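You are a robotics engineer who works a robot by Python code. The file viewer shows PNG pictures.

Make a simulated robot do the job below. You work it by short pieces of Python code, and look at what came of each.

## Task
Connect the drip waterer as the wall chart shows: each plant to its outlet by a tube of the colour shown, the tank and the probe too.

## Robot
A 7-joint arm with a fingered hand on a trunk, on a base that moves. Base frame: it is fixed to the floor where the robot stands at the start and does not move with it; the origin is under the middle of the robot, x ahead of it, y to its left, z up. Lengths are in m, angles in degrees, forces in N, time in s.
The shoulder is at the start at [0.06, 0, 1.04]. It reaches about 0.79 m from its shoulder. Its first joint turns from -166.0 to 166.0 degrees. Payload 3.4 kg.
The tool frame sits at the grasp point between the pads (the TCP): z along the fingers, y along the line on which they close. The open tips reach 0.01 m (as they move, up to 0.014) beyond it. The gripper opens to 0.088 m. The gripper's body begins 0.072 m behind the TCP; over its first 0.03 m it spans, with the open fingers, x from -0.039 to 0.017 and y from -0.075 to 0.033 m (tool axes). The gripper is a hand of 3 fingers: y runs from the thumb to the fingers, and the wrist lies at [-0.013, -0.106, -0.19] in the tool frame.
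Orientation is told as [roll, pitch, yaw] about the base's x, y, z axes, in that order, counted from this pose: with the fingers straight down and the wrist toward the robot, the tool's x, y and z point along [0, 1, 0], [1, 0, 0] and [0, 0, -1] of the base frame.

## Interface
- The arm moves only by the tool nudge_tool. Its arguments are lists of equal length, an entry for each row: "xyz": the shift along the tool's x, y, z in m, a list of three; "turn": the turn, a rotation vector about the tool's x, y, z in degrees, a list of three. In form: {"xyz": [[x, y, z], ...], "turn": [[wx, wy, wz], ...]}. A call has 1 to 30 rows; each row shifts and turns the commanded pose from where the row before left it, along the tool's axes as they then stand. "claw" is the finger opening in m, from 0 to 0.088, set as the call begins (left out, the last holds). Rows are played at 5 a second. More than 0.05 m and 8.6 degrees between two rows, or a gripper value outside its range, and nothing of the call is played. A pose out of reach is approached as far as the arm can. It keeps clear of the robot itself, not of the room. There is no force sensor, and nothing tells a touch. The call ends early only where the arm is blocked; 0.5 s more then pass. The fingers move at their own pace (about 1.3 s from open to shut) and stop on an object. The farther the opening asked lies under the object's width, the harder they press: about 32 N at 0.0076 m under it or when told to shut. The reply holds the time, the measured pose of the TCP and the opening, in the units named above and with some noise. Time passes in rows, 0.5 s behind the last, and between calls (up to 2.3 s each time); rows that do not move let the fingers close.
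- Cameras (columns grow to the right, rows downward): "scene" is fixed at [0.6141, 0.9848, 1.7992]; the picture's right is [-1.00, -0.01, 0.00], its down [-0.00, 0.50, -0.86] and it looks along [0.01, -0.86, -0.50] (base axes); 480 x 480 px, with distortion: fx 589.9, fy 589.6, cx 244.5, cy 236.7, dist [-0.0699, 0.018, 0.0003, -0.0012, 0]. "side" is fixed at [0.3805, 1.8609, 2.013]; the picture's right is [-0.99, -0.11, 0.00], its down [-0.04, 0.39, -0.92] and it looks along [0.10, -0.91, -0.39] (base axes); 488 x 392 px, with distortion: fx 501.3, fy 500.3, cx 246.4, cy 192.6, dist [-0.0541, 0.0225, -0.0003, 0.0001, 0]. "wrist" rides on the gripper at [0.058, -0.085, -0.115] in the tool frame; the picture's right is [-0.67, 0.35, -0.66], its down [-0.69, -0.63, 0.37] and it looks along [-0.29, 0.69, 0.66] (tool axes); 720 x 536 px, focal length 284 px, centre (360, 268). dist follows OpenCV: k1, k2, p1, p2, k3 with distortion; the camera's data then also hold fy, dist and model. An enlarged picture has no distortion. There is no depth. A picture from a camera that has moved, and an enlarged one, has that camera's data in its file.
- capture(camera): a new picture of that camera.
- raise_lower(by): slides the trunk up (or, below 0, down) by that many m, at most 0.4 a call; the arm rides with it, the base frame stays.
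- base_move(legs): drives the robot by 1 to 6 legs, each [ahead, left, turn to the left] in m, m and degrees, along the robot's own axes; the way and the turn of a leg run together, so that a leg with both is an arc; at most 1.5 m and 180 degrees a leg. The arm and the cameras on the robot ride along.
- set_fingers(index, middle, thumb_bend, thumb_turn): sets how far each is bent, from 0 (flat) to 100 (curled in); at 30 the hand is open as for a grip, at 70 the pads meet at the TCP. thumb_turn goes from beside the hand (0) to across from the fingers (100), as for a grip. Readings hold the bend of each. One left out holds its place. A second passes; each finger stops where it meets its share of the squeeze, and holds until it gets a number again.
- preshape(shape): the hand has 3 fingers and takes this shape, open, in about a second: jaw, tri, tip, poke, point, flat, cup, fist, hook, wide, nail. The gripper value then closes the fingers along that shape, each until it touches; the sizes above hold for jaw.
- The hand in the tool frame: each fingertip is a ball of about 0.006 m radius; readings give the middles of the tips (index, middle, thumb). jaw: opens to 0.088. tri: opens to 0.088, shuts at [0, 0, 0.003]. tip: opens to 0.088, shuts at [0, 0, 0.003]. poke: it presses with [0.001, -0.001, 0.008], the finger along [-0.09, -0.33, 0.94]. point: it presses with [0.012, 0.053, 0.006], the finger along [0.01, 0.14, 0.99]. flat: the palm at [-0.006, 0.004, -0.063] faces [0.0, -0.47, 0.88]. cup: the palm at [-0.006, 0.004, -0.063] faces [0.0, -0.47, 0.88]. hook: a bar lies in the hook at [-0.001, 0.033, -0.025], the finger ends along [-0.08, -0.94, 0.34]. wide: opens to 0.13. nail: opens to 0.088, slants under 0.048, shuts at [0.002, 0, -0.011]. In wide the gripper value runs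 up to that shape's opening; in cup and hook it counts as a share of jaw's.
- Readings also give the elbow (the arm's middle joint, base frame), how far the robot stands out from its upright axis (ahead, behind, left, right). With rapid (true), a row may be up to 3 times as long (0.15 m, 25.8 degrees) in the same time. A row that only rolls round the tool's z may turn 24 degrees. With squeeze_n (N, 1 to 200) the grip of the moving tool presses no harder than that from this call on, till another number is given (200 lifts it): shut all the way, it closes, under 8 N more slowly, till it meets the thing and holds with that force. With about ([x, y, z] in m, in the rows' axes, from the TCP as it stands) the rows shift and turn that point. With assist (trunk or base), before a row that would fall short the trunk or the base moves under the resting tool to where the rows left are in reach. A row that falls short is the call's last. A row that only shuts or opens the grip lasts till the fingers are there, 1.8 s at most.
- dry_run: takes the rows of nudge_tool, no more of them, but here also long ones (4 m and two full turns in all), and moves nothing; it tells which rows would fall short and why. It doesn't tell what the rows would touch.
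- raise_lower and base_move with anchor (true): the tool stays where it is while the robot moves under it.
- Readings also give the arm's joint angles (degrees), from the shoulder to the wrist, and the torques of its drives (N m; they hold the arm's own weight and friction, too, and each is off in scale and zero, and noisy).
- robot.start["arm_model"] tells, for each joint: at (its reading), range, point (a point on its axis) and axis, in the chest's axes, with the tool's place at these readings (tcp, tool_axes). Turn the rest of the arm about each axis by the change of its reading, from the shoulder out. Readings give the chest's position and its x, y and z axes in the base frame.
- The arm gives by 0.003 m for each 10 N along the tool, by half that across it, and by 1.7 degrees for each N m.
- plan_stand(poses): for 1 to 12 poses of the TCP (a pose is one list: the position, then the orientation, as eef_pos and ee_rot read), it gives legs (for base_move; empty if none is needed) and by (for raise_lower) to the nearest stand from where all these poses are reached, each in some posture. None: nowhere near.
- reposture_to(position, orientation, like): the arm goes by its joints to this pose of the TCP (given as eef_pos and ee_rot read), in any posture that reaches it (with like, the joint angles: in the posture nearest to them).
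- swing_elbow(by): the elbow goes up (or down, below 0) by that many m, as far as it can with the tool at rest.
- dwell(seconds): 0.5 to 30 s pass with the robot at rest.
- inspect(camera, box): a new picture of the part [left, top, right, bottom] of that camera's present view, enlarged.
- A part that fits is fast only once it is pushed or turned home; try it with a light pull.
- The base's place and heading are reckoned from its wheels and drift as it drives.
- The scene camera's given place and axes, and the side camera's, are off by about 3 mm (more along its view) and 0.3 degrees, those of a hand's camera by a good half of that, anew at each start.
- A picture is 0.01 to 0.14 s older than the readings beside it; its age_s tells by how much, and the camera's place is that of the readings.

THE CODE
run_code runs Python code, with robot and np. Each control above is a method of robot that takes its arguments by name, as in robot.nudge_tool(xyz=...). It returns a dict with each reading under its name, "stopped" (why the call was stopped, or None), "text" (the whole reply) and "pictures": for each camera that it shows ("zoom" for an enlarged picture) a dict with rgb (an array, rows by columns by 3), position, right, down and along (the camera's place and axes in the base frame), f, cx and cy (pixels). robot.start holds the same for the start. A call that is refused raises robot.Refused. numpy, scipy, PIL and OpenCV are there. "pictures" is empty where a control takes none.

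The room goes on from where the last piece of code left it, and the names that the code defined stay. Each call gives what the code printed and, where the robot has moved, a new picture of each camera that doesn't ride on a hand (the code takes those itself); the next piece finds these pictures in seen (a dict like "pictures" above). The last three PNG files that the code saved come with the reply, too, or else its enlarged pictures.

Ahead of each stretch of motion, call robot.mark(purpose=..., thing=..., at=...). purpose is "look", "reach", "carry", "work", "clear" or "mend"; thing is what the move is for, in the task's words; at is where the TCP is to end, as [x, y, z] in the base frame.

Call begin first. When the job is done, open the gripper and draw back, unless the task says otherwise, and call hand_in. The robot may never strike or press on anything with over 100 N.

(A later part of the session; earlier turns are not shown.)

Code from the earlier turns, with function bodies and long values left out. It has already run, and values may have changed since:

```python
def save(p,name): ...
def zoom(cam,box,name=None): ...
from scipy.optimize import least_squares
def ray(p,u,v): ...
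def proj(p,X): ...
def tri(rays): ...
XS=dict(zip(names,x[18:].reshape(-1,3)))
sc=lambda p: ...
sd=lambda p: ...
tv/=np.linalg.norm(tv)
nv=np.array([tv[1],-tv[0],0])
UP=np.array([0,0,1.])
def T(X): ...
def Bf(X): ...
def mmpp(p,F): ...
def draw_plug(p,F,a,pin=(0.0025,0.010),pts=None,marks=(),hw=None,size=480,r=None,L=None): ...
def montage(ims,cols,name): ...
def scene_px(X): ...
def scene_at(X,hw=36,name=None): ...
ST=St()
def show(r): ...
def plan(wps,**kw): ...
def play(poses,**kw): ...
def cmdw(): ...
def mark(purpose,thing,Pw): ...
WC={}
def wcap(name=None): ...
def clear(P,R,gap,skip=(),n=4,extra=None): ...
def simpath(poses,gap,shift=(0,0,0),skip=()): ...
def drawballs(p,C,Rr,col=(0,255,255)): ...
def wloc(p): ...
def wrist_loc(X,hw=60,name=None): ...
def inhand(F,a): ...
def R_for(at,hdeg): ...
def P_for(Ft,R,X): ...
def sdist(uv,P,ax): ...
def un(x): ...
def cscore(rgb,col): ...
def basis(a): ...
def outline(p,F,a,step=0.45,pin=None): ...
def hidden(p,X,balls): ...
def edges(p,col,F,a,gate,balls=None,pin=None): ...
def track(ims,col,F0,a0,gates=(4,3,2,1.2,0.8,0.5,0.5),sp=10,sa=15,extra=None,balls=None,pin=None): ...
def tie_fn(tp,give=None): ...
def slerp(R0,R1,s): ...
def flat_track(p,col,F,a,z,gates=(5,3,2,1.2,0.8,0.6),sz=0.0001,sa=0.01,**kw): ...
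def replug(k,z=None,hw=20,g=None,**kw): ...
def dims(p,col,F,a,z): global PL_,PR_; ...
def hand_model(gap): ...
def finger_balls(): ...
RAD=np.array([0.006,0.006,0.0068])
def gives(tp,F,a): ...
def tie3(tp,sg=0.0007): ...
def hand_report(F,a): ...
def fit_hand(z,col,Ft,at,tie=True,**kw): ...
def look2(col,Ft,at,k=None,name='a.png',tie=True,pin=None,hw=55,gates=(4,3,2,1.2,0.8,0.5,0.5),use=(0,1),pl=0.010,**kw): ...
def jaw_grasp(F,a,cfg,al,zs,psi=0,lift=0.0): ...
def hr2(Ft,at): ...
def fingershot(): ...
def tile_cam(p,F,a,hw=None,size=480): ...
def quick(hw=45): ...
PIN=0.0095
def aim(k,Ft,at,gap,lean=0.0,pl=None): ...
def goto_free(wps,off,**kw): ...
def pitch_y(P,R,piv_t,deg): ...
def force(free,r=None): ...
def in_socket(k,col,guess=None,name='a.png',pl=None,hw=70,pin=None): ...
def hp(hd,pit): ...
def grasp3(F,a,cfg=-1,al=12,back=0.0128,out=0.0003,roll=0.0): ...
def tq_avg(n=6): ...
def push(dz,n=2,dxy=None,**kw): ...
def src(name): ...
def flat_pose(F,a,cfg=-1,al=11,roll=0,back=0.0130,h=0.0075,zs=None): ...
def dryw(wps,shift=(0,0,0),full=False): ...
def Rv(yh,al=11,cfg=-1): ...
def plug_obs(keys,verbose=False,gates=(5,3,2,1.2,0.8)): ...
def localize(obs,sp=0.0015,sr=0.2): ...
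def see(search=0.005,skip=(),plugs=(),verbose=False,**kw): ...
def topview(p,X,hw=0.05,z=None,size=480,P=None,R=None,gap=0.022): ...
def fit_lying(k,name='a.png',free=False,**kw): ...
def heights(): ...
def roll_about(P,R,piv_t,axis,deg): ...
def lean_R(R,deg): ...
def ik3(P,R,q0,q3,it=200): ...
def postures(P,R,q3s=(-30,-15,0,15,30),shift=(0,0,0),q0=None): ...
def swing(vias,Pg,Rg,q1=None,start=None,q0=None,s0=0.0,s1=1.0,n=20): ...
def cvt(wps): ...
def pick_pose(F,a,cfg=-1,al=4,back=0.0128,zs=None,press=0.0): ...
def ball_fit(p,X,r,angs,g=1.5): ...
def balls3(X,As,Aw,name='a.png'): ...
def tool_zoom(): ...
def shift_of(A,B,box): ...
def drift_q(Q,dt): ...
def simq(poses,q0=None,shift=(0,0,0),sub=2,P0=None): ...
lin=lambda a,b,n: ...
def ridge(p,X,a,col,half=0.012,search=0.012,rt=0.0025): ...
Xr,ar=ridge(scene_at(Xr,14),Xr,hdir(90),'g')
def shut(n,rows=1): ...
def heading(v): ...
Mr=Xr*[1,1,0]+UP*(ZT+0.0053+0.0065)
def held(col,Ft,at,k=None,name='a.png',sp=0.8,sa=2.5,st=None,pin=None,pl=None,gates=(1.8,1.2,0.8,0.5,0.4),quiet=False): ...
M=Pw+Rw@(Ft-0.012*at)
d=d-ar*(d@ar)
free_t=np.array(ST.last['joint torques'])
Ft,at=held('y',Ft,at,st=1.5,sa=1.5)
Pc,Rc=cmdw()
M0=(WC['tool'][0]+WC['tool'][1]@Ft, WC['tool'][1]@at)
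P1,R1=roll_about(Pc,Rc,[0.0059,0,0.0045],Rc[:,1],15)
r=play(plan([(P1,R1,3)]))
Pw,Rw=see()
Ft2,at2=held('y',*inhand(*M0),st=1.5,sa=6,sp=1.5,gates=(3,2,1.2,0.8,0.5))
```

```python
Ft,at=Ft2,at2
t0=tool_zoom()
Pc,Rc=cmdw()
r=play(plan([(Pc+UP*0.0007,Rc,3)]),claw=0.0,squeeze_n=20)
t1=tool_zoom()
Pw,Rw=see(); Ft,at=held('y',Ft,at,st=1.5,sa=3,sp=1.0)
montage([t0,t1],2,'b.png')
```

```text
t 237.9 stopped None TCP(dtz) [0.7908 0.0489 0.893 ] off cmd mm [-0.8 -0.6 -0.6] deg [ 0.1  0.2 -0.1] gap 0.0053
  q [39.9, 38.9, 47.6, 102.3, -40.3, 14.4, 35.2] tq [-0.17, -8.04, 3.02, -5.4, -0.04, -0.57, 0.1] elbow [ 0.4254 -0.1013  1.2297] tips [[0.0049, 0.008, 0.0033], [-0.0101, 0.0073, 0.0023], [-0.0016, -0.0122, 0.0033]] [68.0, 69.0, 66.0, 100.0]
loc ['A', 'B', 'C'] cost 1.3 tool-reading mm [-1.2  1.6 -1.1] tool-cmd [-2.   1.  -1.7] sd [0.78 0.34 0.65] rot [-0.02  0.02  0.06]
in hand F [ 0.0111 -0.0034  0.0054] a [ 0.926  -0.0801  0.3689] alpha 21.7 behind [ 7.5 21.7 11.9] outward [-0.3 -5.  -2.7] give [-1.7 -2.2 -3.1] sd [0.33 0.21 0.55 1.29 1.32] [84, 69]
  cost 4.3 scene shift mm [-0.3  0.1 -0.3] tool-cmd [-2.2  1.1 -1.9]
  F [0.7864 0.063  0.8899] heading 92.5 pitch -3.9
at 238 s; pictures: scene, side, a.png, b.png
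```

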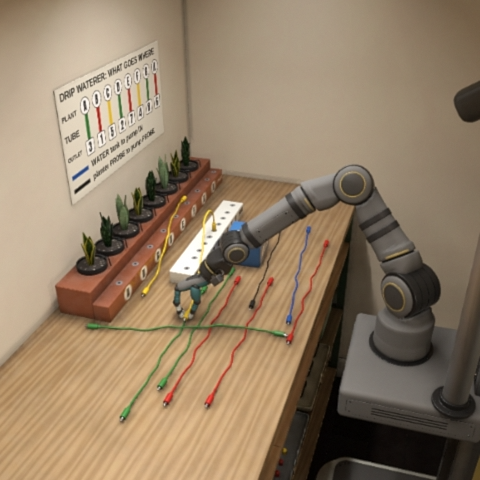

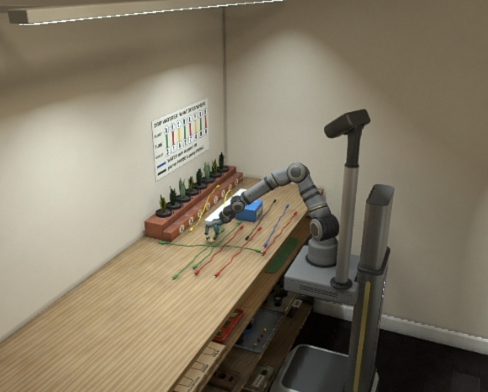

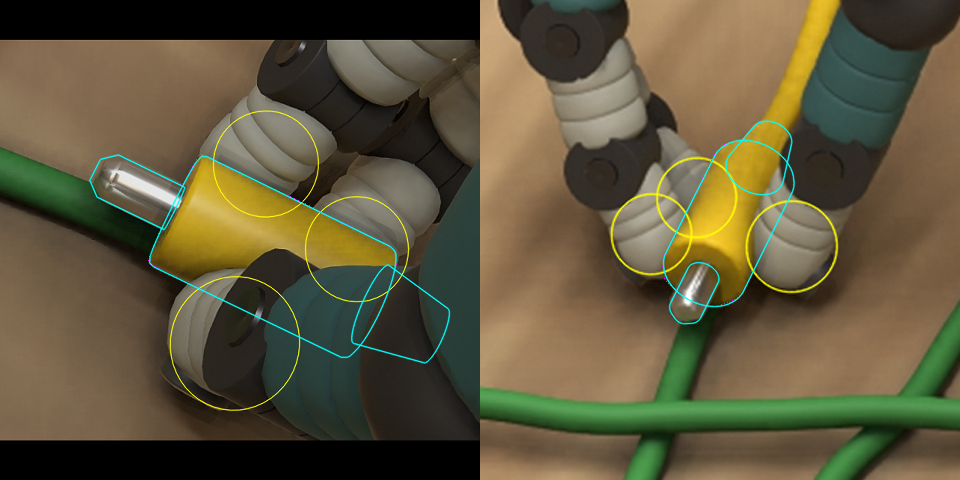

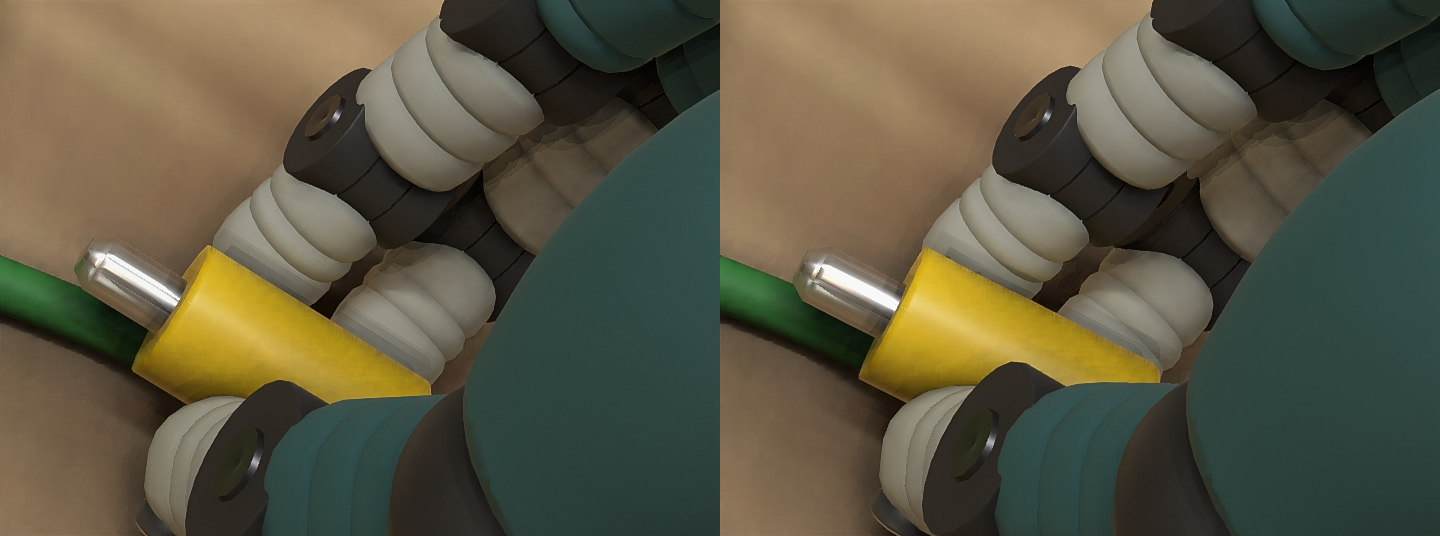

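```python
Pc,Rc=cmdw()
r=robot.nudge_tool(xyz=[[0,0,0]],turn=[[0,0,0]],claw=0.016); ST.last=r
P1,R1=roll_about(Pc,Rc,[-0.002,0,0.004],Rc[:,1],0.8)
r=play(plan([(P1+UP*0.0016-Rc[:,1]*0.0018,R1,1)]))
Pw,Rw=see(); Ft,at=held('y',*inhand(*M0),st=1.5,sa=5,sp=2,gates=(3,2,1.2,0.8,0.5))
TT=np.array([[0.0057,0,0.0035],[-0.0092,0,0.0035],[0.0005,0,0.003]])
def true_off(Ft,at):
    e=np.cross(at,[0,1,0.]); e/=np.linalg.norm(e); e*=np.sign(e[2]); b=at*[1,0,1]; b/=np.linalg.norm(b)
    print('  nominal tips: behind',np.round((Ft-TT)@b*1000,1),'outward',np.round((Ft-TT)@e*1000,1))
true_off(Ft,at)
```

```text
t 241.1 stopped None TCP(dtz) [0.7912 0.0508 0.8948] off cmd mm [ 1.4  1.3 -0.4] deg [ 0. -0. -0.] gap 0.0153
  q [41.1, 39.1, 48.6, 102.8, -39.8, 13.9, 34.7] tq [0.42, -8.09, 3.42, -5.27, 0.07, -0.64, -0.03] elbow [ 0.4233 -0.1033  1.2289] tips [[0.0056, 0.014, 0.0027], [-0.0098, 0.0146, 0.0038], [0.0, -0.0151, 0.0031]] [63.0, 63.0, 63.0, 100.0]
loc ['A', 'B', 'C'] cost 0.3 tool-reading mm [-2.8  0.5 -1.1] tool-cmd [-1.4  1.8 -1.5] sd [0.78 0.34 0.65] rot [-0.02  0.01 -0.03]
in hand F [ 0.0099 -0.0021  0.0062] a [ 0.9301 -0.1192  0.3474] alpha 20.5 behind [ 7.1 21.2  8.7] outward [ 1.8 -4.6 -0.5] give [2.9 2.5 0.9] sd [0.38 0.23 0.61 1.49 1.65] [88, 87]
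  cost 1.9 scene shift mm [ 0.   0.4 -0.5] tool-cmd [-1.4  2.1 -2. ]
  F [0.7868 0.0631 0.8904] heading 94.7 pitch -1.8
  nominal tips: behind [ 4.9 18.9  9.9] outward [ 1.1 -4.1 -0.3]
at 241 s; pictures: scene, side, a.png
```

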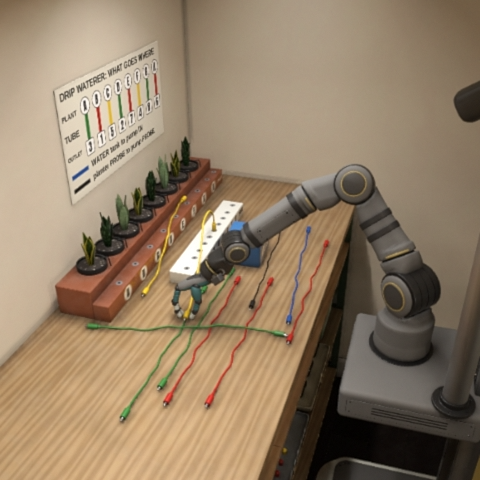

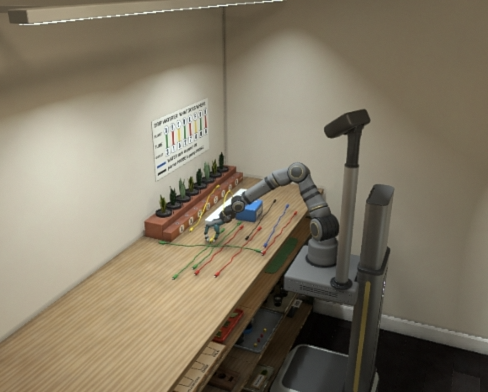

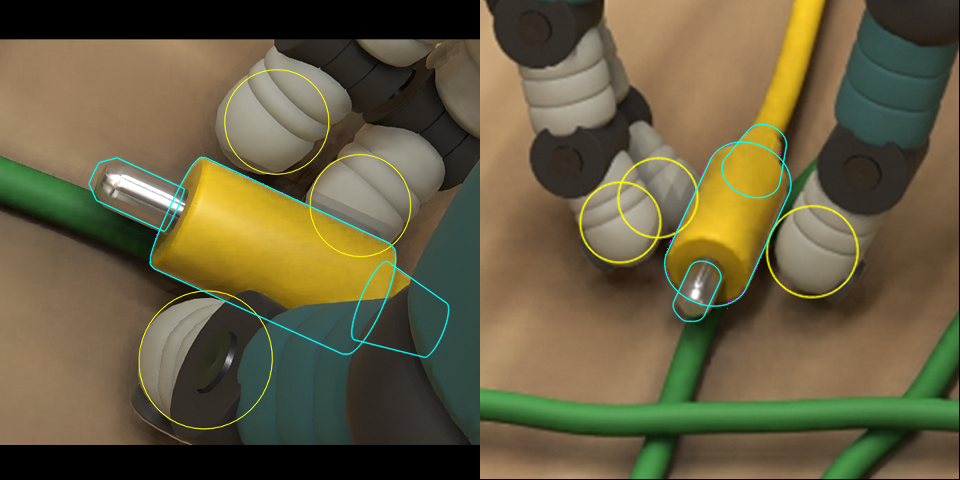

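```python
Pc,Rc=cmdw()
r=play(plan([(Pc+UP*0.0008-Rc[:,0]*0.0005,Rc,0.5)])[-1:])
r=shut(19,rows=2)
t1=tool_zoom()
Pw,Rw=see(); Ft,at=held('y',np.array([0.0103,-0.0005,0.007]),np.array([0.937,-0.03,0.347]),st=1.5,sa=4,sp=1.5); true_off(Ft,at)
```

```text
t 241.6 stopped None TCP(dtz) [0.7891 0.0491 0.8952] off cmd mm [-0.6  0.  -0.6] deg [ 0. -0. -0.] gap 0.015
  q [41.6, 39.0, 48.9, 103.0, -39.7, 14.0, 34.5] tq [0.53, -8.81, 3.45, -5.22, 0.04, -0.43, -0.01] elbow [ 0.427  -0.1031  1.2261] tips [[0.0049, 0.0135, 0.0026], [-0.0098, 0.0146, 0.0038], [0.0, -0.0151, 0.0031]] [63.0, 63.0, 63.0, 100.0]
t 243.0 stopped None TCP(dtz) [0.7891 0.0491 0.8954] off cmd mm [-0.7  0.1 -0.4] deg [ 0. -0. -0.] gap 0.0059
  q [41.6, 39.0, 49.0, 103.0, -39.7, 14.0, 34.4] tq [0.23, -8.17, 3.03, -5.2, 0.0, -0.58, 0.07] elbow [ 0.424  -0.1051  1.2274] tips [[0.0057, 0.0096, 0.0023], [-0.0092, 0.0091, 0.0036], [-0.0002, -0.0102, 0.0022]] [68.0, 67.0, 66.0, 100.0]
loc ['A', 'B', 'C'] cost 0.6 tool-reading mm [-1.4  1.3 -1. ] tool-cmd [-2.1  1.4 -1.4] sd [0.78 0.35 0.66] rot [-0.03  0.03  0.04]
in hand F [ 0.0111 -0.0013  0.0083] a [ 0.9222 -0.0586  0.3823] alpha 22.5 behind [ 8.  21.2 12.3] outward [ 3.5 -3.4  1.3] give [-1.5 -2.7 -3.5] sd [0.53 0.23 0.85 1.4  1.38] [60, 68]
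  cost 1.5 scene shift mm [-0.5  0.  -0. ] tool-cmd [-2.6  1.4 -1.5]
  F [0.7864 0.0637 0.89  ] heading 91.2 pitch -3.8
  nominal tips: behind [ 6.9 20.6 11.9] outward [ 2.4 -3.3  0.9]
at 243 s; pictures: scene, side, a.png
```

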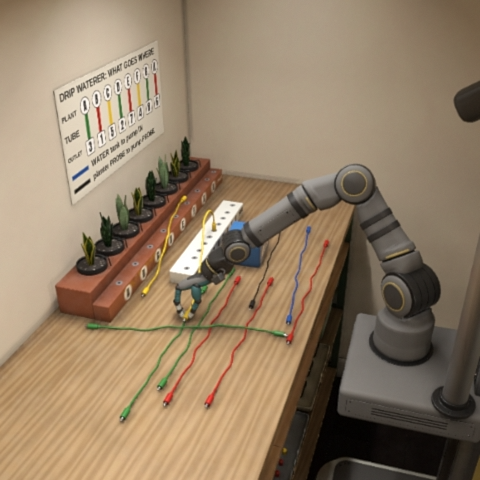

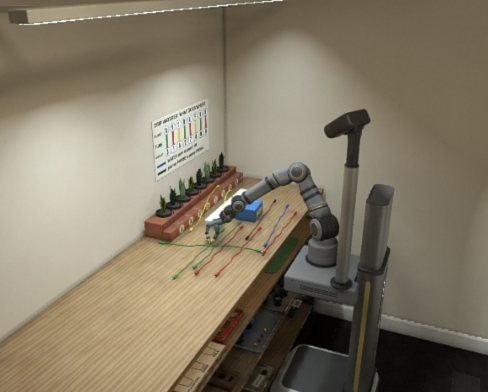

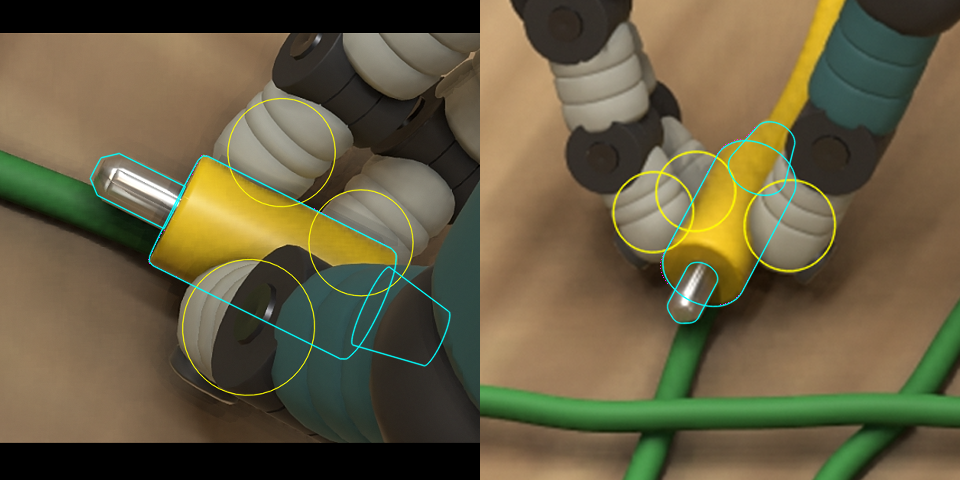

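```python
Pw,Rw=WC['tool']
R=R_for(at,-30); P=P_for(Ft,R,XS['C']); Ph=P-(R@at)*(PIN+0.005)
print(clear(P,R,0.008),[np.round(q).tolist() for q in postures(Ph,R)[:3]])
Pm=Bf([0.85,0.0,0.985])
W=swing([(0.08,Pw+UP*0.02),(0.3,Pw+UP*0.065+nv*0.015-tv*0.01),(0.6,Pm),(0.85,Ph+UP*0.04-nv*0.03+tv*0.03),(0.95,Ph+UP*0.018)],Ph,R,s0=0.05,s1=0.8)
k=[i for i,w in enumerate(W) if np.linalg.norm(w[0]-Pm)<1e-6][0]
Wc=cvt(W); poses=plan(Wc,wmax=4.5,vmax=0.025)
print(WC['q1'],simpath(poses,0.008), drift_q(simq(poses),0.1)[-1])
mark('carry','yellow tube plug to socket C',P)
r=play(plan(Wc[:k+1],wmax=4.5,vmax=0.025))
t2=tool_zoom(); montage([t1,t2],2,'b.png')
Pw,Rw=see(); Ft,at=held('y',Ft,at,st=None,sa=4,sp=1.5); true_off(Ft,at)
```

```text
[('cam-pump', -5.4), ('itip-ledge', 2.5), ('ttip-ledge', 4.8), ('index-ledge', 4.9)] [[18.0, 58.0, 0.0, 59.0, -71.0, -27.0, -12.0], [26.0, 59.0, 15.0, 59.0, -79.0, -22.0, -16.0], [34.0, 62.0, 30.0, 59.0, -89.0, -16.0, -18.0]]
[18, 58, 0, 59, -71, -27, -12] (29, [('mid-pots', 4.8), ('mtip-box', 6.4), ('mtip-pots', 6.7), ('mid-box', 6.7), ('itip-box', 10.0)], [0, 64, -36, 57, -53, -40, 1], 0.0001) [-0.1175 -0.0411  0.2838]
t 247.2 stopped None TCP(dtz) [ 0.8524 -0.0001  0.9858] off cmd mm [-0.2  1.2 -0.7] deg [ 0.   0.1 -0.3] gap 0.0058
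  q [-31.0, 26.8, -35.7, 107.8, -26.8, -23.0, -6.6] tq [0.04, -7.83, -1.29, -6.53, 0.15, -0.76, 0.02] elbow [0.4054 0.0509 1.2569] tips [[0.0065, 0.0078, 0.0032], [-0.0092, 0.0091, 0.0036], [-0.0002, -0.0102, 0.0022]] [68.0, 67.0, 66.0, 100.0]
loc ['IN', 'A', 'B', 'C'] cost 1.5 tool-reading mm [-2.   1.1 -0.4] tool-cmd [-2.2  2.3 -1.1] sd [0.2  0.3  0.22] rot [ 0.05 -0.03  0.02]
in hand F [ 0.0109 -0.0018  0.0087] a [ 0.911  -0.0823  0.4041] alpha 23.9 behind [ 7.  21.3 12.1] outward [ 3.2 -3.5  1.4] give [-2.9 -2.7 -3.8] sd [1.02 0.53 0.23 0.45 1.92] [57, 0]
  cost 0.7 scene shift mm [0. 0. 0.] tool-cmd [-2.2  2.3 -1.1]
  F [0.8512 0.0043 0.9718] heading 100.5 pitch -63.5
  nominal tips: behind [ 6.9 20.5 11.8] outward [ 2.6 -3.4  1. ]
at 247 s; pictures: scene, side, b.png, a.png
```

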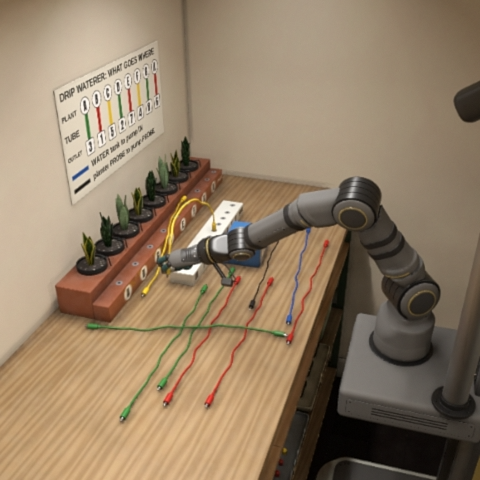

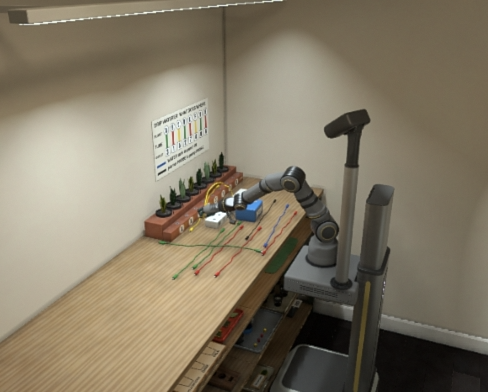

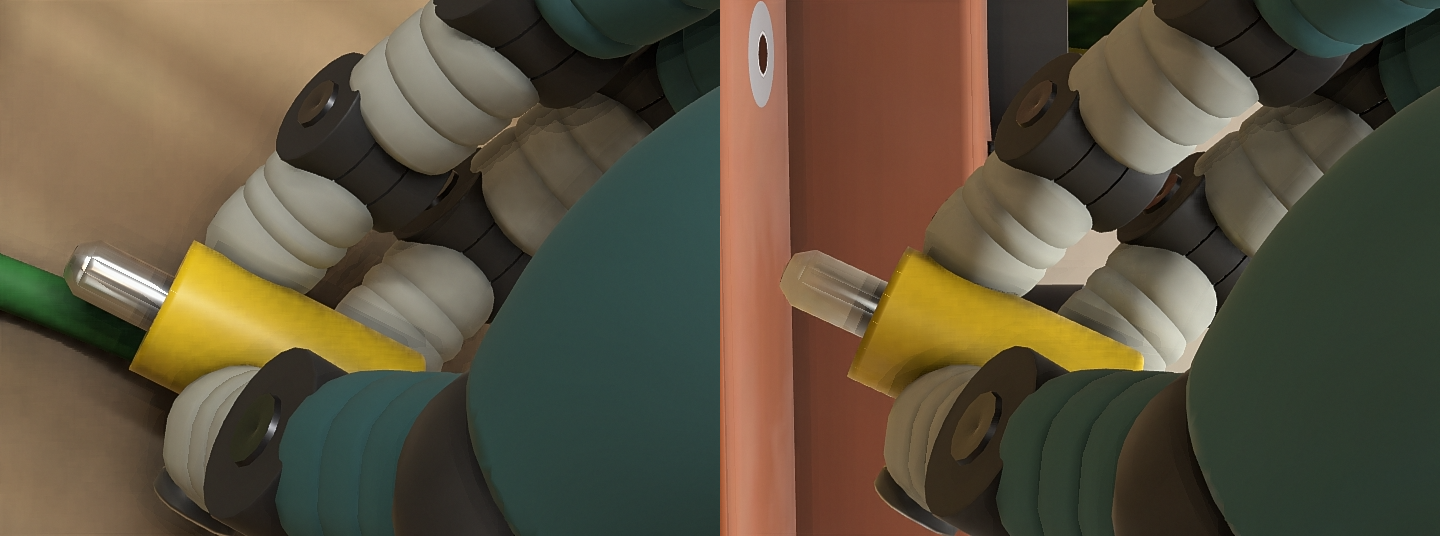

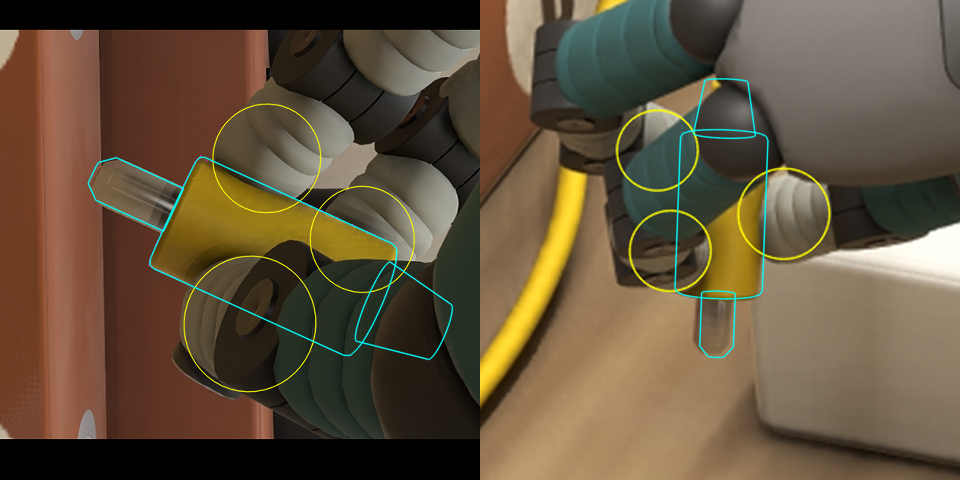

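```python
Pw,Rw=WC['tool']
R=lean_R(R_for(at,-28),2.0); P=P_for(Ft,R,XS['C']); Ph=P-(R@at)*(PIN+0.005)
print(clear(P,R,0.008))
W=swing([(0.6,Ph+UP*0.035-nv*0.03+tv*0.035),(0.85,Ph+UP*0.018)],Ph,R,s1=0.7,n=10)
poses=plan(cvt(W+[(Ph,R,1)]),wmax=4.5,vmax=0.025); print(WC['q1'],simpath(poses,0.008))
r=play(poses)
Pw,Rw=see(); Ft,at=held('y',Ft,at,'C',st=1.0,sa=3,sp=1.0); true_off(Ft,at)
```

```text
[('cam-pump', 1.6), ('itip-ledge', 2.7), ('ttip-ledge', 4.7), ('index-ledge', 5.6)]
[11, 60, -15, 55, -72, -34, 3] (12, [('mid-pots', 4.2), ('mtip-box', 5.5), ('mtip-pots', 5.9), ('mid-box', 6.0), ('itip-box', 9.8)], [3, 64, -34, 53, -62, -40, 8], 0.0001)
t 250.1 stopped None TCP(dtz) [ 0.9825 -0.1672  0.9569] off cmd mm [-0.4  0.4 -2.4] deg [ 0.1 -0.  -0.2] gap 0.0
  q [3.4, 64.8, -33.8, 53.4, -61.2, -40.4, 8.1] tq [0.24, -13.21, -1.33, -6.27, 0.34, -0.07, 0.06] elbow [ 0.5194 -0.037   1.1268] tips [[0.0047, 0.0034, 0.0028], [-0.0087, 0.002, 0.003], [-0.0015, -0.0013, 0.0018]] [70.0, 72.0, 70.0, 100.0]
loc [] cost 0 tool-reading mm [-0.4 -1.1  0.8] tool-cmd [-0.9 -0.7 -1.5] sd [1. 1. 1.] rot [0. 0. 0.]
in hand F [ 0.0109 -0.0018  0.0087] a [ 0.911  -0.0823  0.4041] alpha 23.9 behind [ 8.5 20.5 14.1] outward [ 2.8 -2.8  1.2] give [ -7.2  -9.  -11.9] sd [1. 1. 1. 3. 3.] [0, 1]
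  cost 0.0 scene shift mm [ 0.4  0.2 -0.1] tool-cmd [-0.5 -0.5 -1.6]
  pin tip - socket mm [ 1.92 -2.78  4.43] face - socket [ 2.23 -2.8  13.93] tilt deg [-1.9  0.1]
  nominal tips: behind [ 6.9 20.5 11.8] outward [ 2.6 -3.4  1. ]
at 250 s; pictures: scene, side, a.png
```

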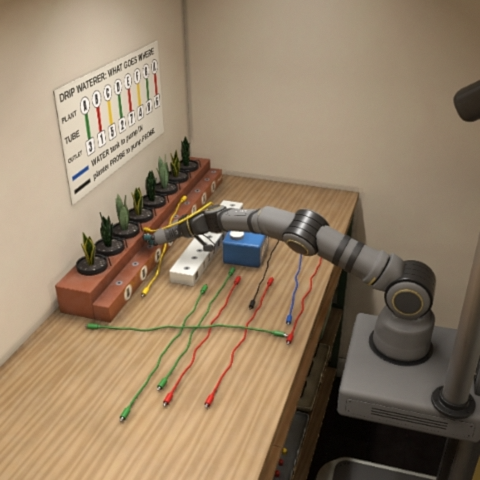

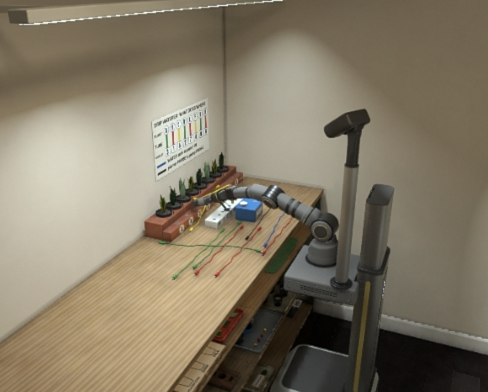

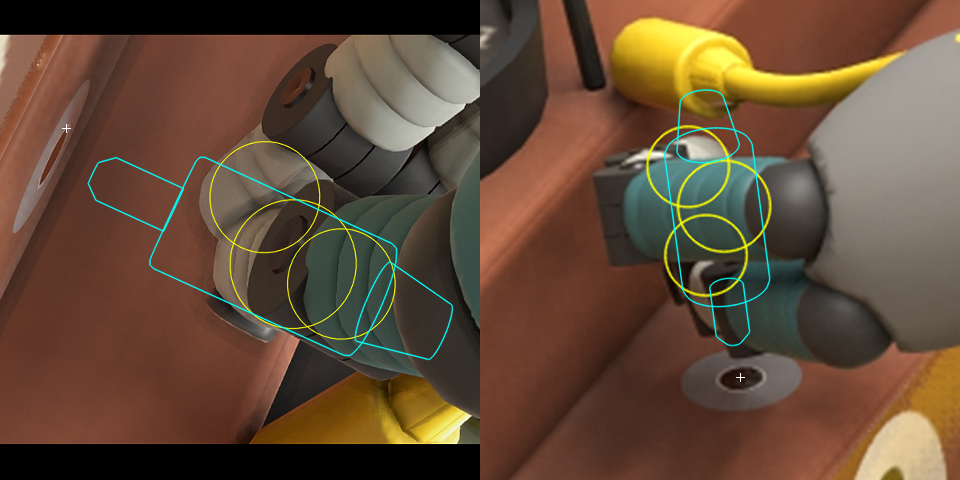

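```python
z=zoom('scene',[120,170,260,310],'a.png')
z=zoom('side',[170,165,270,245],'b.png')
w=wcap('w.png')
```

```text
at 250 s; pictures: a.png, b.png, w.png
```

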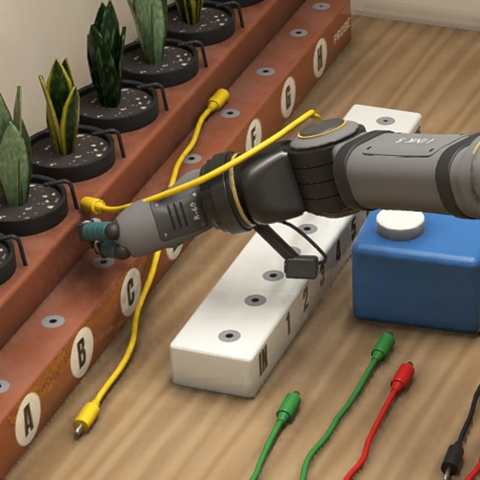

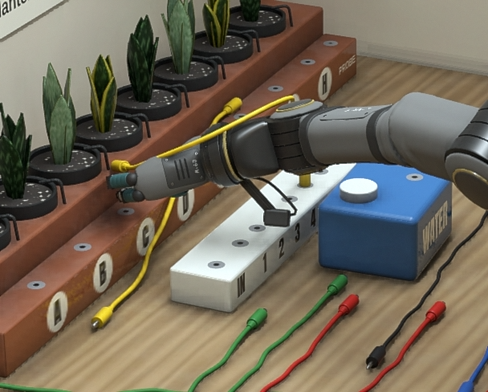

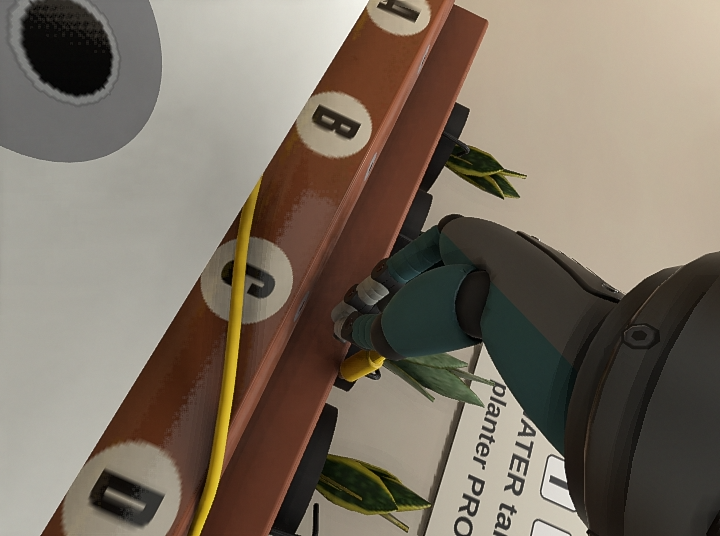

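```python
Pc,Rc=cmdw()
Pe=Bf([0.86,-0.04,1.0]); Re=slerp(Rc,Rv(0,3,1),0.35)
poses=plan([(Pc-nv*0.03+tv*0.02+UP*0.012,Rc),(Pe,Re)]); print(simpath(poses,0.01))
mark('mend','yellow tube',Pe)
r=play(poses,claw=0.04,squeeze_n=19)
z=zoom('scene',[120,170,260,310],'a.png')
z=zoom('side',[170,165,270,245],'b.png')
```

```text
(6, [('mid-pots', 20.6), ('mtip-pots', 22.1), ('mtip-box', 23.0), ('mid-box', 23.5), ('itip-ledge', 37.3)], [-20, 25, -29, 100, -70, -15, 28], 0.0001)
t 252.0 stopped None TCP(dtz) [ 0.8585 -0.0394  0.9985] off cmd mm [-1.4  0.6 -1.5] deg [ 0.2  0.3 -0.2] gap 0.04
  q [-19.7, 25.6, -28.9, 99.3, -70.8, -14.6, 29.5] tq [0.43, -9.29, -0.65, -7.34, 0.1, -0.03, 0.11] elbow [0.4088 0.0281 1.2631] tips [[0.0053, 0.0262, 0.0028], [-0.0092, 0.0259, 0.0024], [0.0009, -0.0267, 0.0017]] [52.0, 52.0, 53.0, 100.0]
at 252 s; pictures: scene, side, a.png, b.png
```

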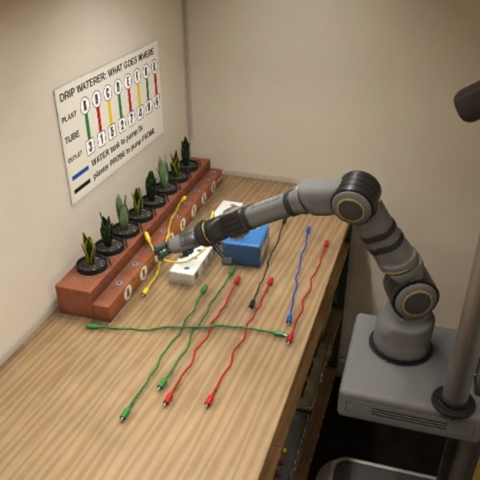

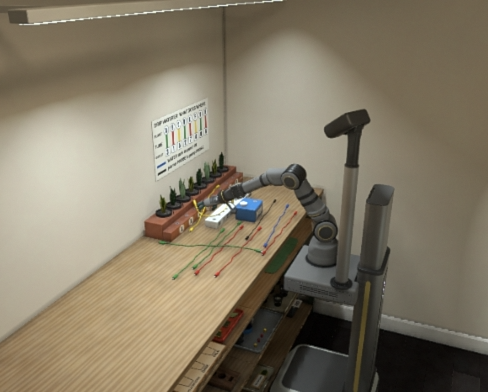

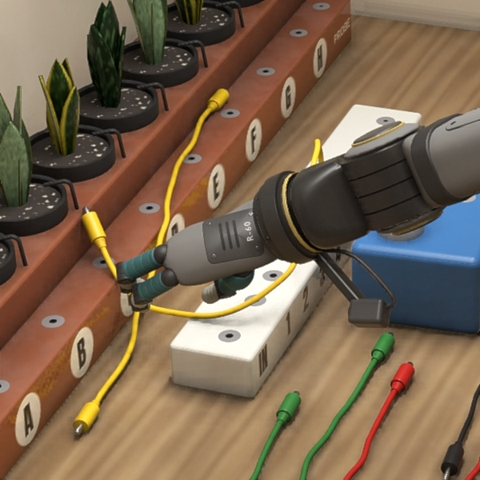

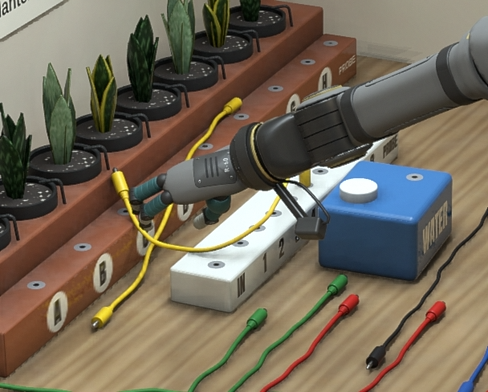

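```python
Pw,Rw=see(); save(WC['w'],'w.png')
X0=Bf([0.99,-0.14,0.955]); print(scene_px(X0))
sz=sc(zoom('scene',[135,222,165,252],'a.png'))
```

```text
loc ['IN', 'A', 'B', 'C', 'D'] cost 1.7 tool-reading mm [-0.9  2.1  0.5] tool-cmd [-2.4  2.7 -1. ] sd [0.19 0.19 0.21] rot [0.02 0.03 0.06]
[142.4594 243.2455]
at 252 s; pictures: w.png, a.png
```

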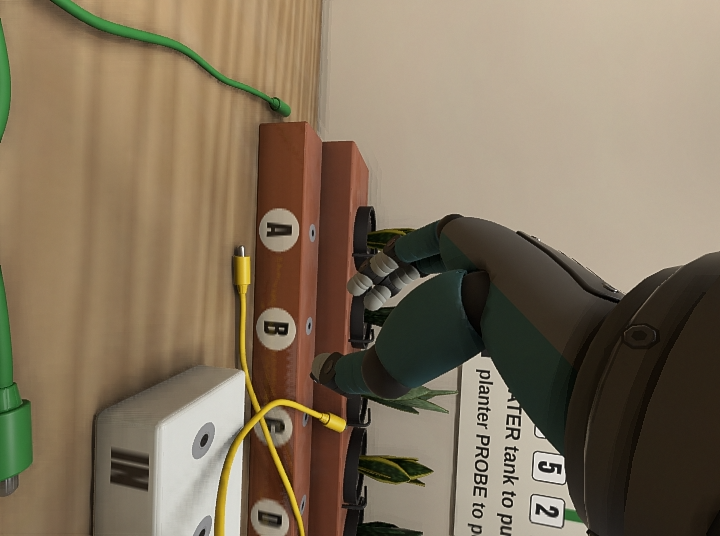

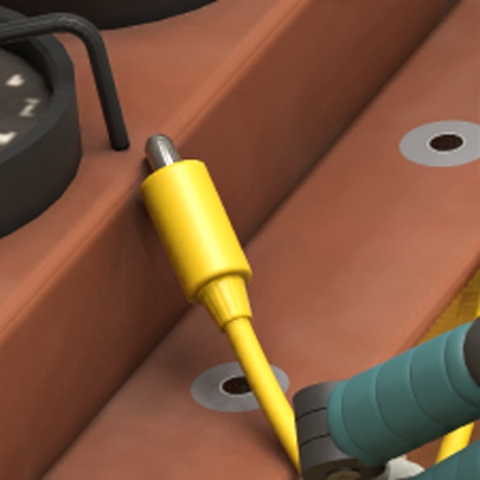

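```python
w=wloc(WC['w'])
Fa=tri([ray(sz,172,176),ray(w,344,425)]); Ea=tri([ray(sz,235,318),ray(w,320,415)])
print(T(Fa[0]),Fa[1],T(Ea[0]),Ea[1])
F=Fa[0]; a=(F-Ea[0]); print(np.linalg.norm(a)); a/=np.linalg.norm(a)
def free_fit(col,F,a,name='a.png',gates=(4,3,2,1.2,0.8,0.5),sp=10,sa=20):
    Pw,Rw=WC['tool']; wz=wrist_loc(F-0.012*a,55); sz=scene_at(F-0.012*a,14); C,Rr=finger_balls()
    F,a,u=track([wz,sz],col,F,a,gates=gates,sp=sp,sa=sa,balls=(Pw+C@Rw.T,Rr))
    montage([draw_plug(p,F,a,pts=uu,hw=30/mmpp(p,F),pin=(0.0025,PIN)) for p,uu in zip((wz,sz),u)],2,name)
    print('F',T(F),'heading',round(heading(a),1),'pitch',round(np.degrees(np.arcsin(a[2])),1),WC['ne'],round(WC['so'].cost,1),np.round(WC['sd'],2)); return F,a
F,a=free_fit('y',F,a)
# tube: rays from both cameras
s2=sc(zoom('scene',[135,200,235,300],'b.png'))
```

```text
[ 0.9973 -0.179   0.9665] [0.0007928719432799269, 0.0007928719432796473] [ 0.9797 -0.1628  0.9465] [0.0009309773429068879, 0.0009309773429069241]
0.03123106419981221
F [ 0.9992 -0.1817  0.9638] heading -43.1 pitch 33.3 [139, 144] 10.4 [0.05 0.08 0.05 0.32 0.23]
at 252 s; pictures: a.png, b.png
```

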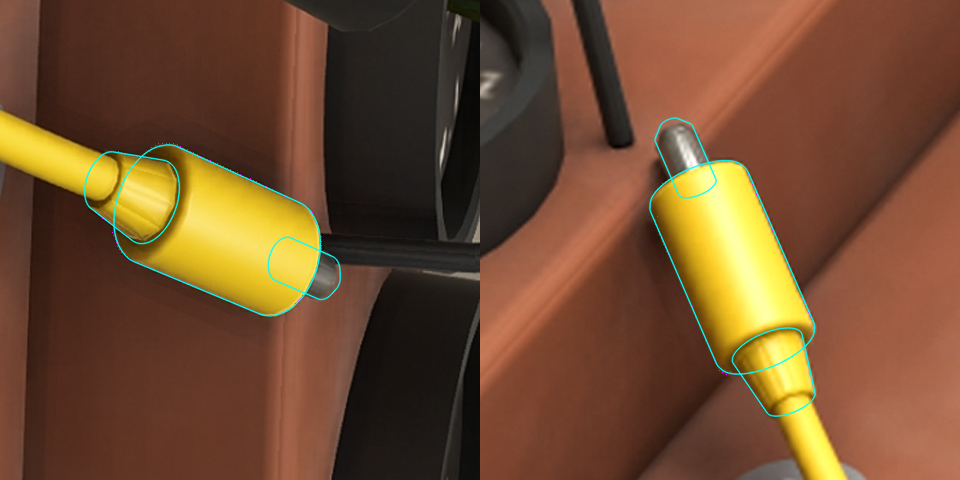

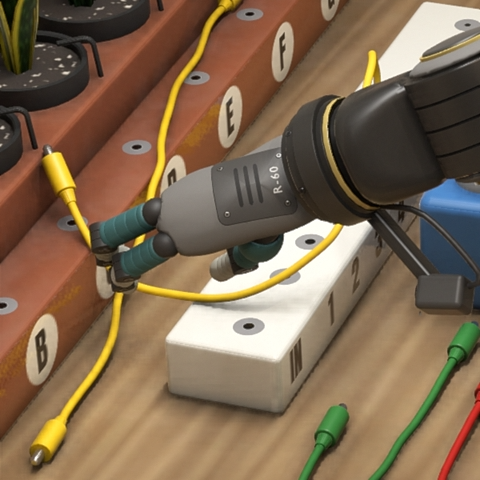

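```python
from scipy.interpolate import splprep, splev
def curve(p,pts,n=200):
    tck,u=splprep(np.array(pts,float).T,s=0,k=min(3,len(pts)-1)); return np.array(splev(np.linspace(0,1,n),tck)).T
def tube3d(p1,pts1,p2,pts2):
    c2=curve(p2,pts2); out=[]
    for uv in pts1:
        r1=ray(p1,*uv); best=min((tri([r1,ray(p2,*v)]) for v in c2),key=lambda x:x[1][0]); out.append(best[0]); print(uv,T(best[0]),round(best[1][0]*1000,1))
    return np.array(out)
ps_=[(72,212),(92,252),(118,277),(150,291),(185,297),(220,297),(255,288),(285,273),(312,252),(340,222)]
pw_=[(312,411),(295,404),(278,402),(262,411),(247,428),(234,448),(225,475),(221,505),(220,533)]
X=tube3d(w,pw_,s2,ps_)
p3=sd(zoom('side',[195,185,255,233],'a.png'))
```

```text
(312, 411) [ 0.797  -0.0528  0.9997] 0.0
(295, 404) [ 0.8072 -0.0571  0.9897] 0.1
(278, 402) [ 0.9332 -0.1286  0.9223] 0.0
(262, 411) [ 0.8426 -0.0832  0.9572] 0.0
(247, 428) [ 0.8968 -0.1308  0.916 ] 0.0
(234, 448) [ 0.87   -0.1267  0.9236] 0.0
(225, 475) [ 0.8536 -0.1309  0.9292] 0.0
(221, 505) [ 0.8388 -0.1342  0.9377] 0.1
(220, 533) [ 0.8305 -0.1399  0.9433] 0.1
at 252 s; pictures: a.png
```

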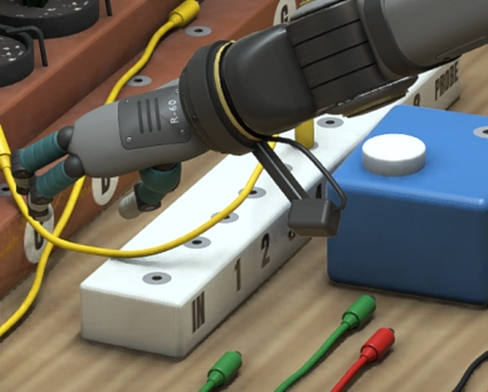

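```python
pd_=[(5,165),(15,205),(35,232),(65,249),(100,254),(140,252),(180,243),(215,228),(245,205),(265,178),(280,150)]
def tubefit(views,ctrl,ends=None,L=None,n=160):
    ctrl=np.array(ctrl,float); k=len(ctrl)
    def cv(x):
        C=x.reshape(k,3); tck,u=splprep(C.T,u=np.linspace(0,1,k),s=0,k=3); return np.array(splev(np.linspace(0,1,n),tck)).T
    def f(x):
        Y=cv(x); r=[]
        for p,pts in views:
            U=proj(p,Y); A,B=U[:-1],U[1:]; D=B-A
            for uv in pts:
                s=np.clip(((uv-A)*D).sum(1)/(D*D).sum(1),0,1); d=np.linalg.norm(A+s[:,None]*D-uv,axis=1); i=d.argmin(); r.append(d[i]*mmpp(p,Y[i])/0.6)
        C=x.reshape(k,3); r+=list((np.diff(C,3,axis=0)/0.02).ravel()); r+=list(np.diff(np.linalg.norm(np.diff(C,axis=0),axis=1))/0.003)
        for i,X in (ends or {}).items(): r+=list((C[i]-X)/0.001)
        if L: r.append((np.linalg.norm(np.diff(Y,axis=0),axis=1).sum()-L)/0.01)
        return np.array(r)
    so=least_squares(f,ctrl.ravel(),x_scale=1e-3,max_nfev=40); Y=cv(so.x); print('cost',round(so.cost,1),'L',round(np.linalg.norm(np.diff(Y,axis=0),axis=1).sum(),3)); return Y
E=F-0.032*a
c0=[E,Bf([0.94,-0.13,0.923]),Bf([0.89,-0.12,0.92]),Bf([0.845,-0.13,0.933]),Bf([0.82,-0.17,0.96]),Bf([0.82,-0.22,0.99]),Bf([0.83,-0.27,1.005]),Bf([0.843,-0.315,0.995]),XS['5']+UP*0.032]
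Y=tubefit([(w,pw_),(s2,ps_+[(374,52),(378,75)]),(p3,pd_)],c0,{0:E,8:XS['5']+UP*0.032},L=0.417)
print(np.round([T(y) for y in Y[::10]],3))
```

```text
cost 52.5 L 0.41
[[ 0.98  -0.164  0.947]
 [ 0.964 -0.146  0.93 ]
 [ 0.942 -0.134  0.921]
 [ 0.917 -0.128  0.918]
 [ 0.89  -0.125  0.92 ]
 [ 0.864 -0.125  0.927]
 [ 0.842 -0.134  0.935]
 [ 0.828 -0.154  0.94 ]
 [ 0.821 -0.179  0.945]
 [ 0.817 -0.204  0.952]
 [ 0.817 -0.225  0.963]
 [ 0.821 -0.245  0.976]
 [ 0.828 -0.266  0.988]
 [ 0.835 -0.289  0.996]
 [ 0.841 -0.309  0.995]
 [ 0.844 -0.323  0.98 ]]
at 252 s; pictures: none, as the robot has not moved
```

```python
Pw,Rw=WC['tool']
Rg=Rv(-3,0,1); Pg=Bf([0.819,-0.188,0.937])
W=swing([(0.55,Bf([0.825,-0.15,1.01])),(0.8,Pg+UP*0.04)],Pg,Rg,s1=0.7)
poses=plan(cvt(W)); print(WC['q1'],simpath(poses,0.035))
mark('mend','yellow tube',Pg)
r=play(poses,claw=0.035)
Pw,Rw=see(); save(WC['w'],'w.png'); z=scene_at(Pg,25,'a.png')
```

```text
[44, 40, 30, 78, -10, 31, -16] (12, [('mtip-pump', 8.7), ('itip-pump', 8.8), ('mid-pump', 14.7), ('ttip-pump', 14.9), ('thumb-tank', 16.9)], [47, 42, 35, 77, -17, 32, -12], 0.0001)
t 255.1 stopped None TCP(dtz) [ 0.8191 -0.1909  0.9388] off cmd mm [-2.2 -0.3  0.8] deg [0.2 0.3 0.2] gap 0.0347
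  q [47.3, 42.8, 36.2, 76.9, -18.5, 31.9, -11.3] tq [0.24, -10.52, 2.65, -5.92, 0.01, -0.56, 0.08] elbow [ 0.4217 -0.1336  1.2133] tips [[0.0056, 0.0234, 0.0033], [-0.009, 0.0226, 0.0033], [0.0, -0.0245, 0.003]] [55.0, 54.0, 55.0, 100.0]
loc ['IN', 'C', 'B', '6', '7', '8', 'PR'] cost 3.1 tool-reading mm [-0.7  1.5 -1.4] tool-cmd [-3.   1.2 -0.6] sd [0.16 0.11 0.23] rot [ 0.03 -0.07  0.14]
at 255 s; pictures: scene, side, w.png, a.png
```

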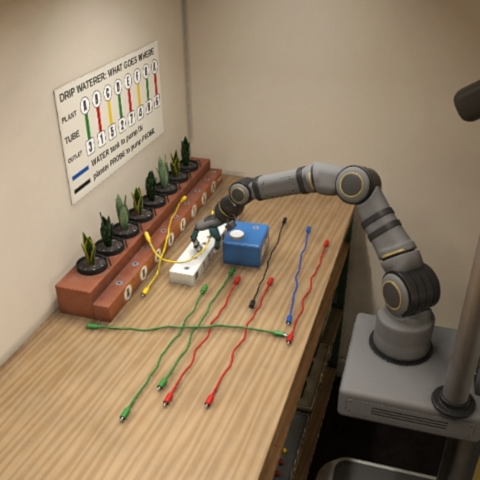

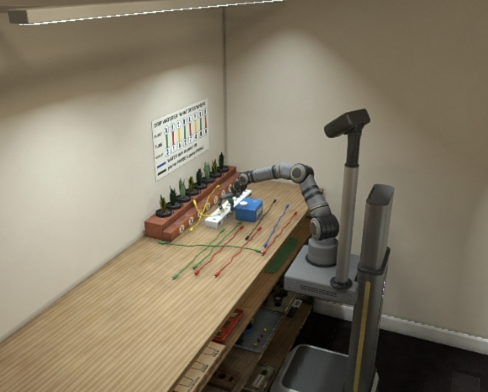

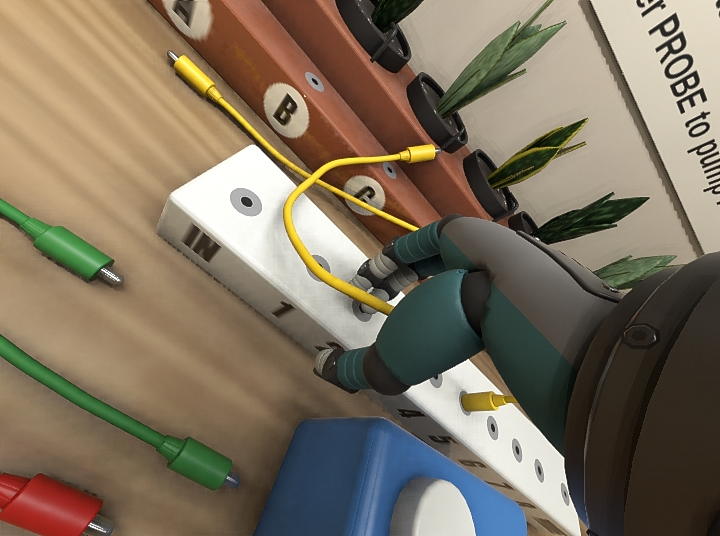

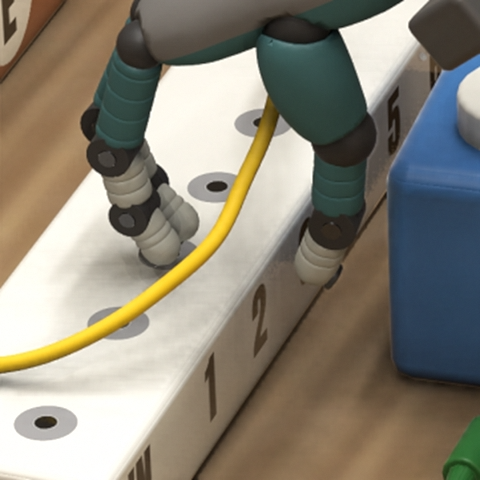

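```python
r=shut(9)
Pw,Rw=WC['tool']
Pe=Bf([0.690,-0.030,0.915]); Re=Rv(-8,0,1)
wps=[(Bf([0.80,-0.15,0.975]),Rw),(Bf([0.745,-0.085,0.985]),Rv(12,0,1)),(Bf([0.70,-0.045,0.96]),Rv(5,0,1)),(Pe,Re,2)]
poses=plan(cvt(wps),vmax=0.025); print(simpath(poses,0.0))
mark('mend','yellow tube',Pe)
r=play(poses)
w=wcap('w.png'); z=scene_at(Pe,45,'a.png')
```

```text
t 257.1 stopped None TCP(dtz) [ 0.8192 -0.1909  0.9391] off cmd mm [-2.1 -0.2  1.1] deg [0.1 0.3 0.2] gap 0.0002
  q [47.3, 42.7, 36.2, 77.0, -18.6, 31.9, -11.3] tq [0.22, -10.36, 2.8, -6.48, 0.05, -0.51, 0.06] elbow [ 0.4217 -0.1336  1.2133] tips [[0.0059, 0.003, 0.0035], [-0.0091, -0.0003, 0.0038], [0.0003, -0.0036, 0.0039]] [70.0, 71.0, 70.0, 100.0]
(12, [('ttip-pump', 14.9), ('mtip-pump', 15.8), ('itip-pump', 16.0), ('mid-pump', 20.4), ('mtip-table', 27.1)], [33, 8, 29, 127, -33, 11, 34], 0.0001)
t 260.3 stopped None TCP(dtz) [ 0.6927 -0.0305  0.9165] off cmd mm [-0.2  0.7  0.9] deg [ 0.3  0.2 -0.1] gap 0.0002
  q [32.5, 8.1, 29.2, 126.2, -31.5, 11.3, 32.3] tq [-0.45, -5.24, 1.21, -5.85, 0.0, -0.34, 0.06] elbow [ 0.3373 -0.0254  1.2939] tips [[0.0038, 0.0022, 0.0031], [-0.0091, -0.0003, 0.0038], [-0.0015, -0.0028, 0.0028]] [70.0, 71.0, 70.0, 100.0]
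at 260 s; pictures: scene, side, w.png, a.png
```

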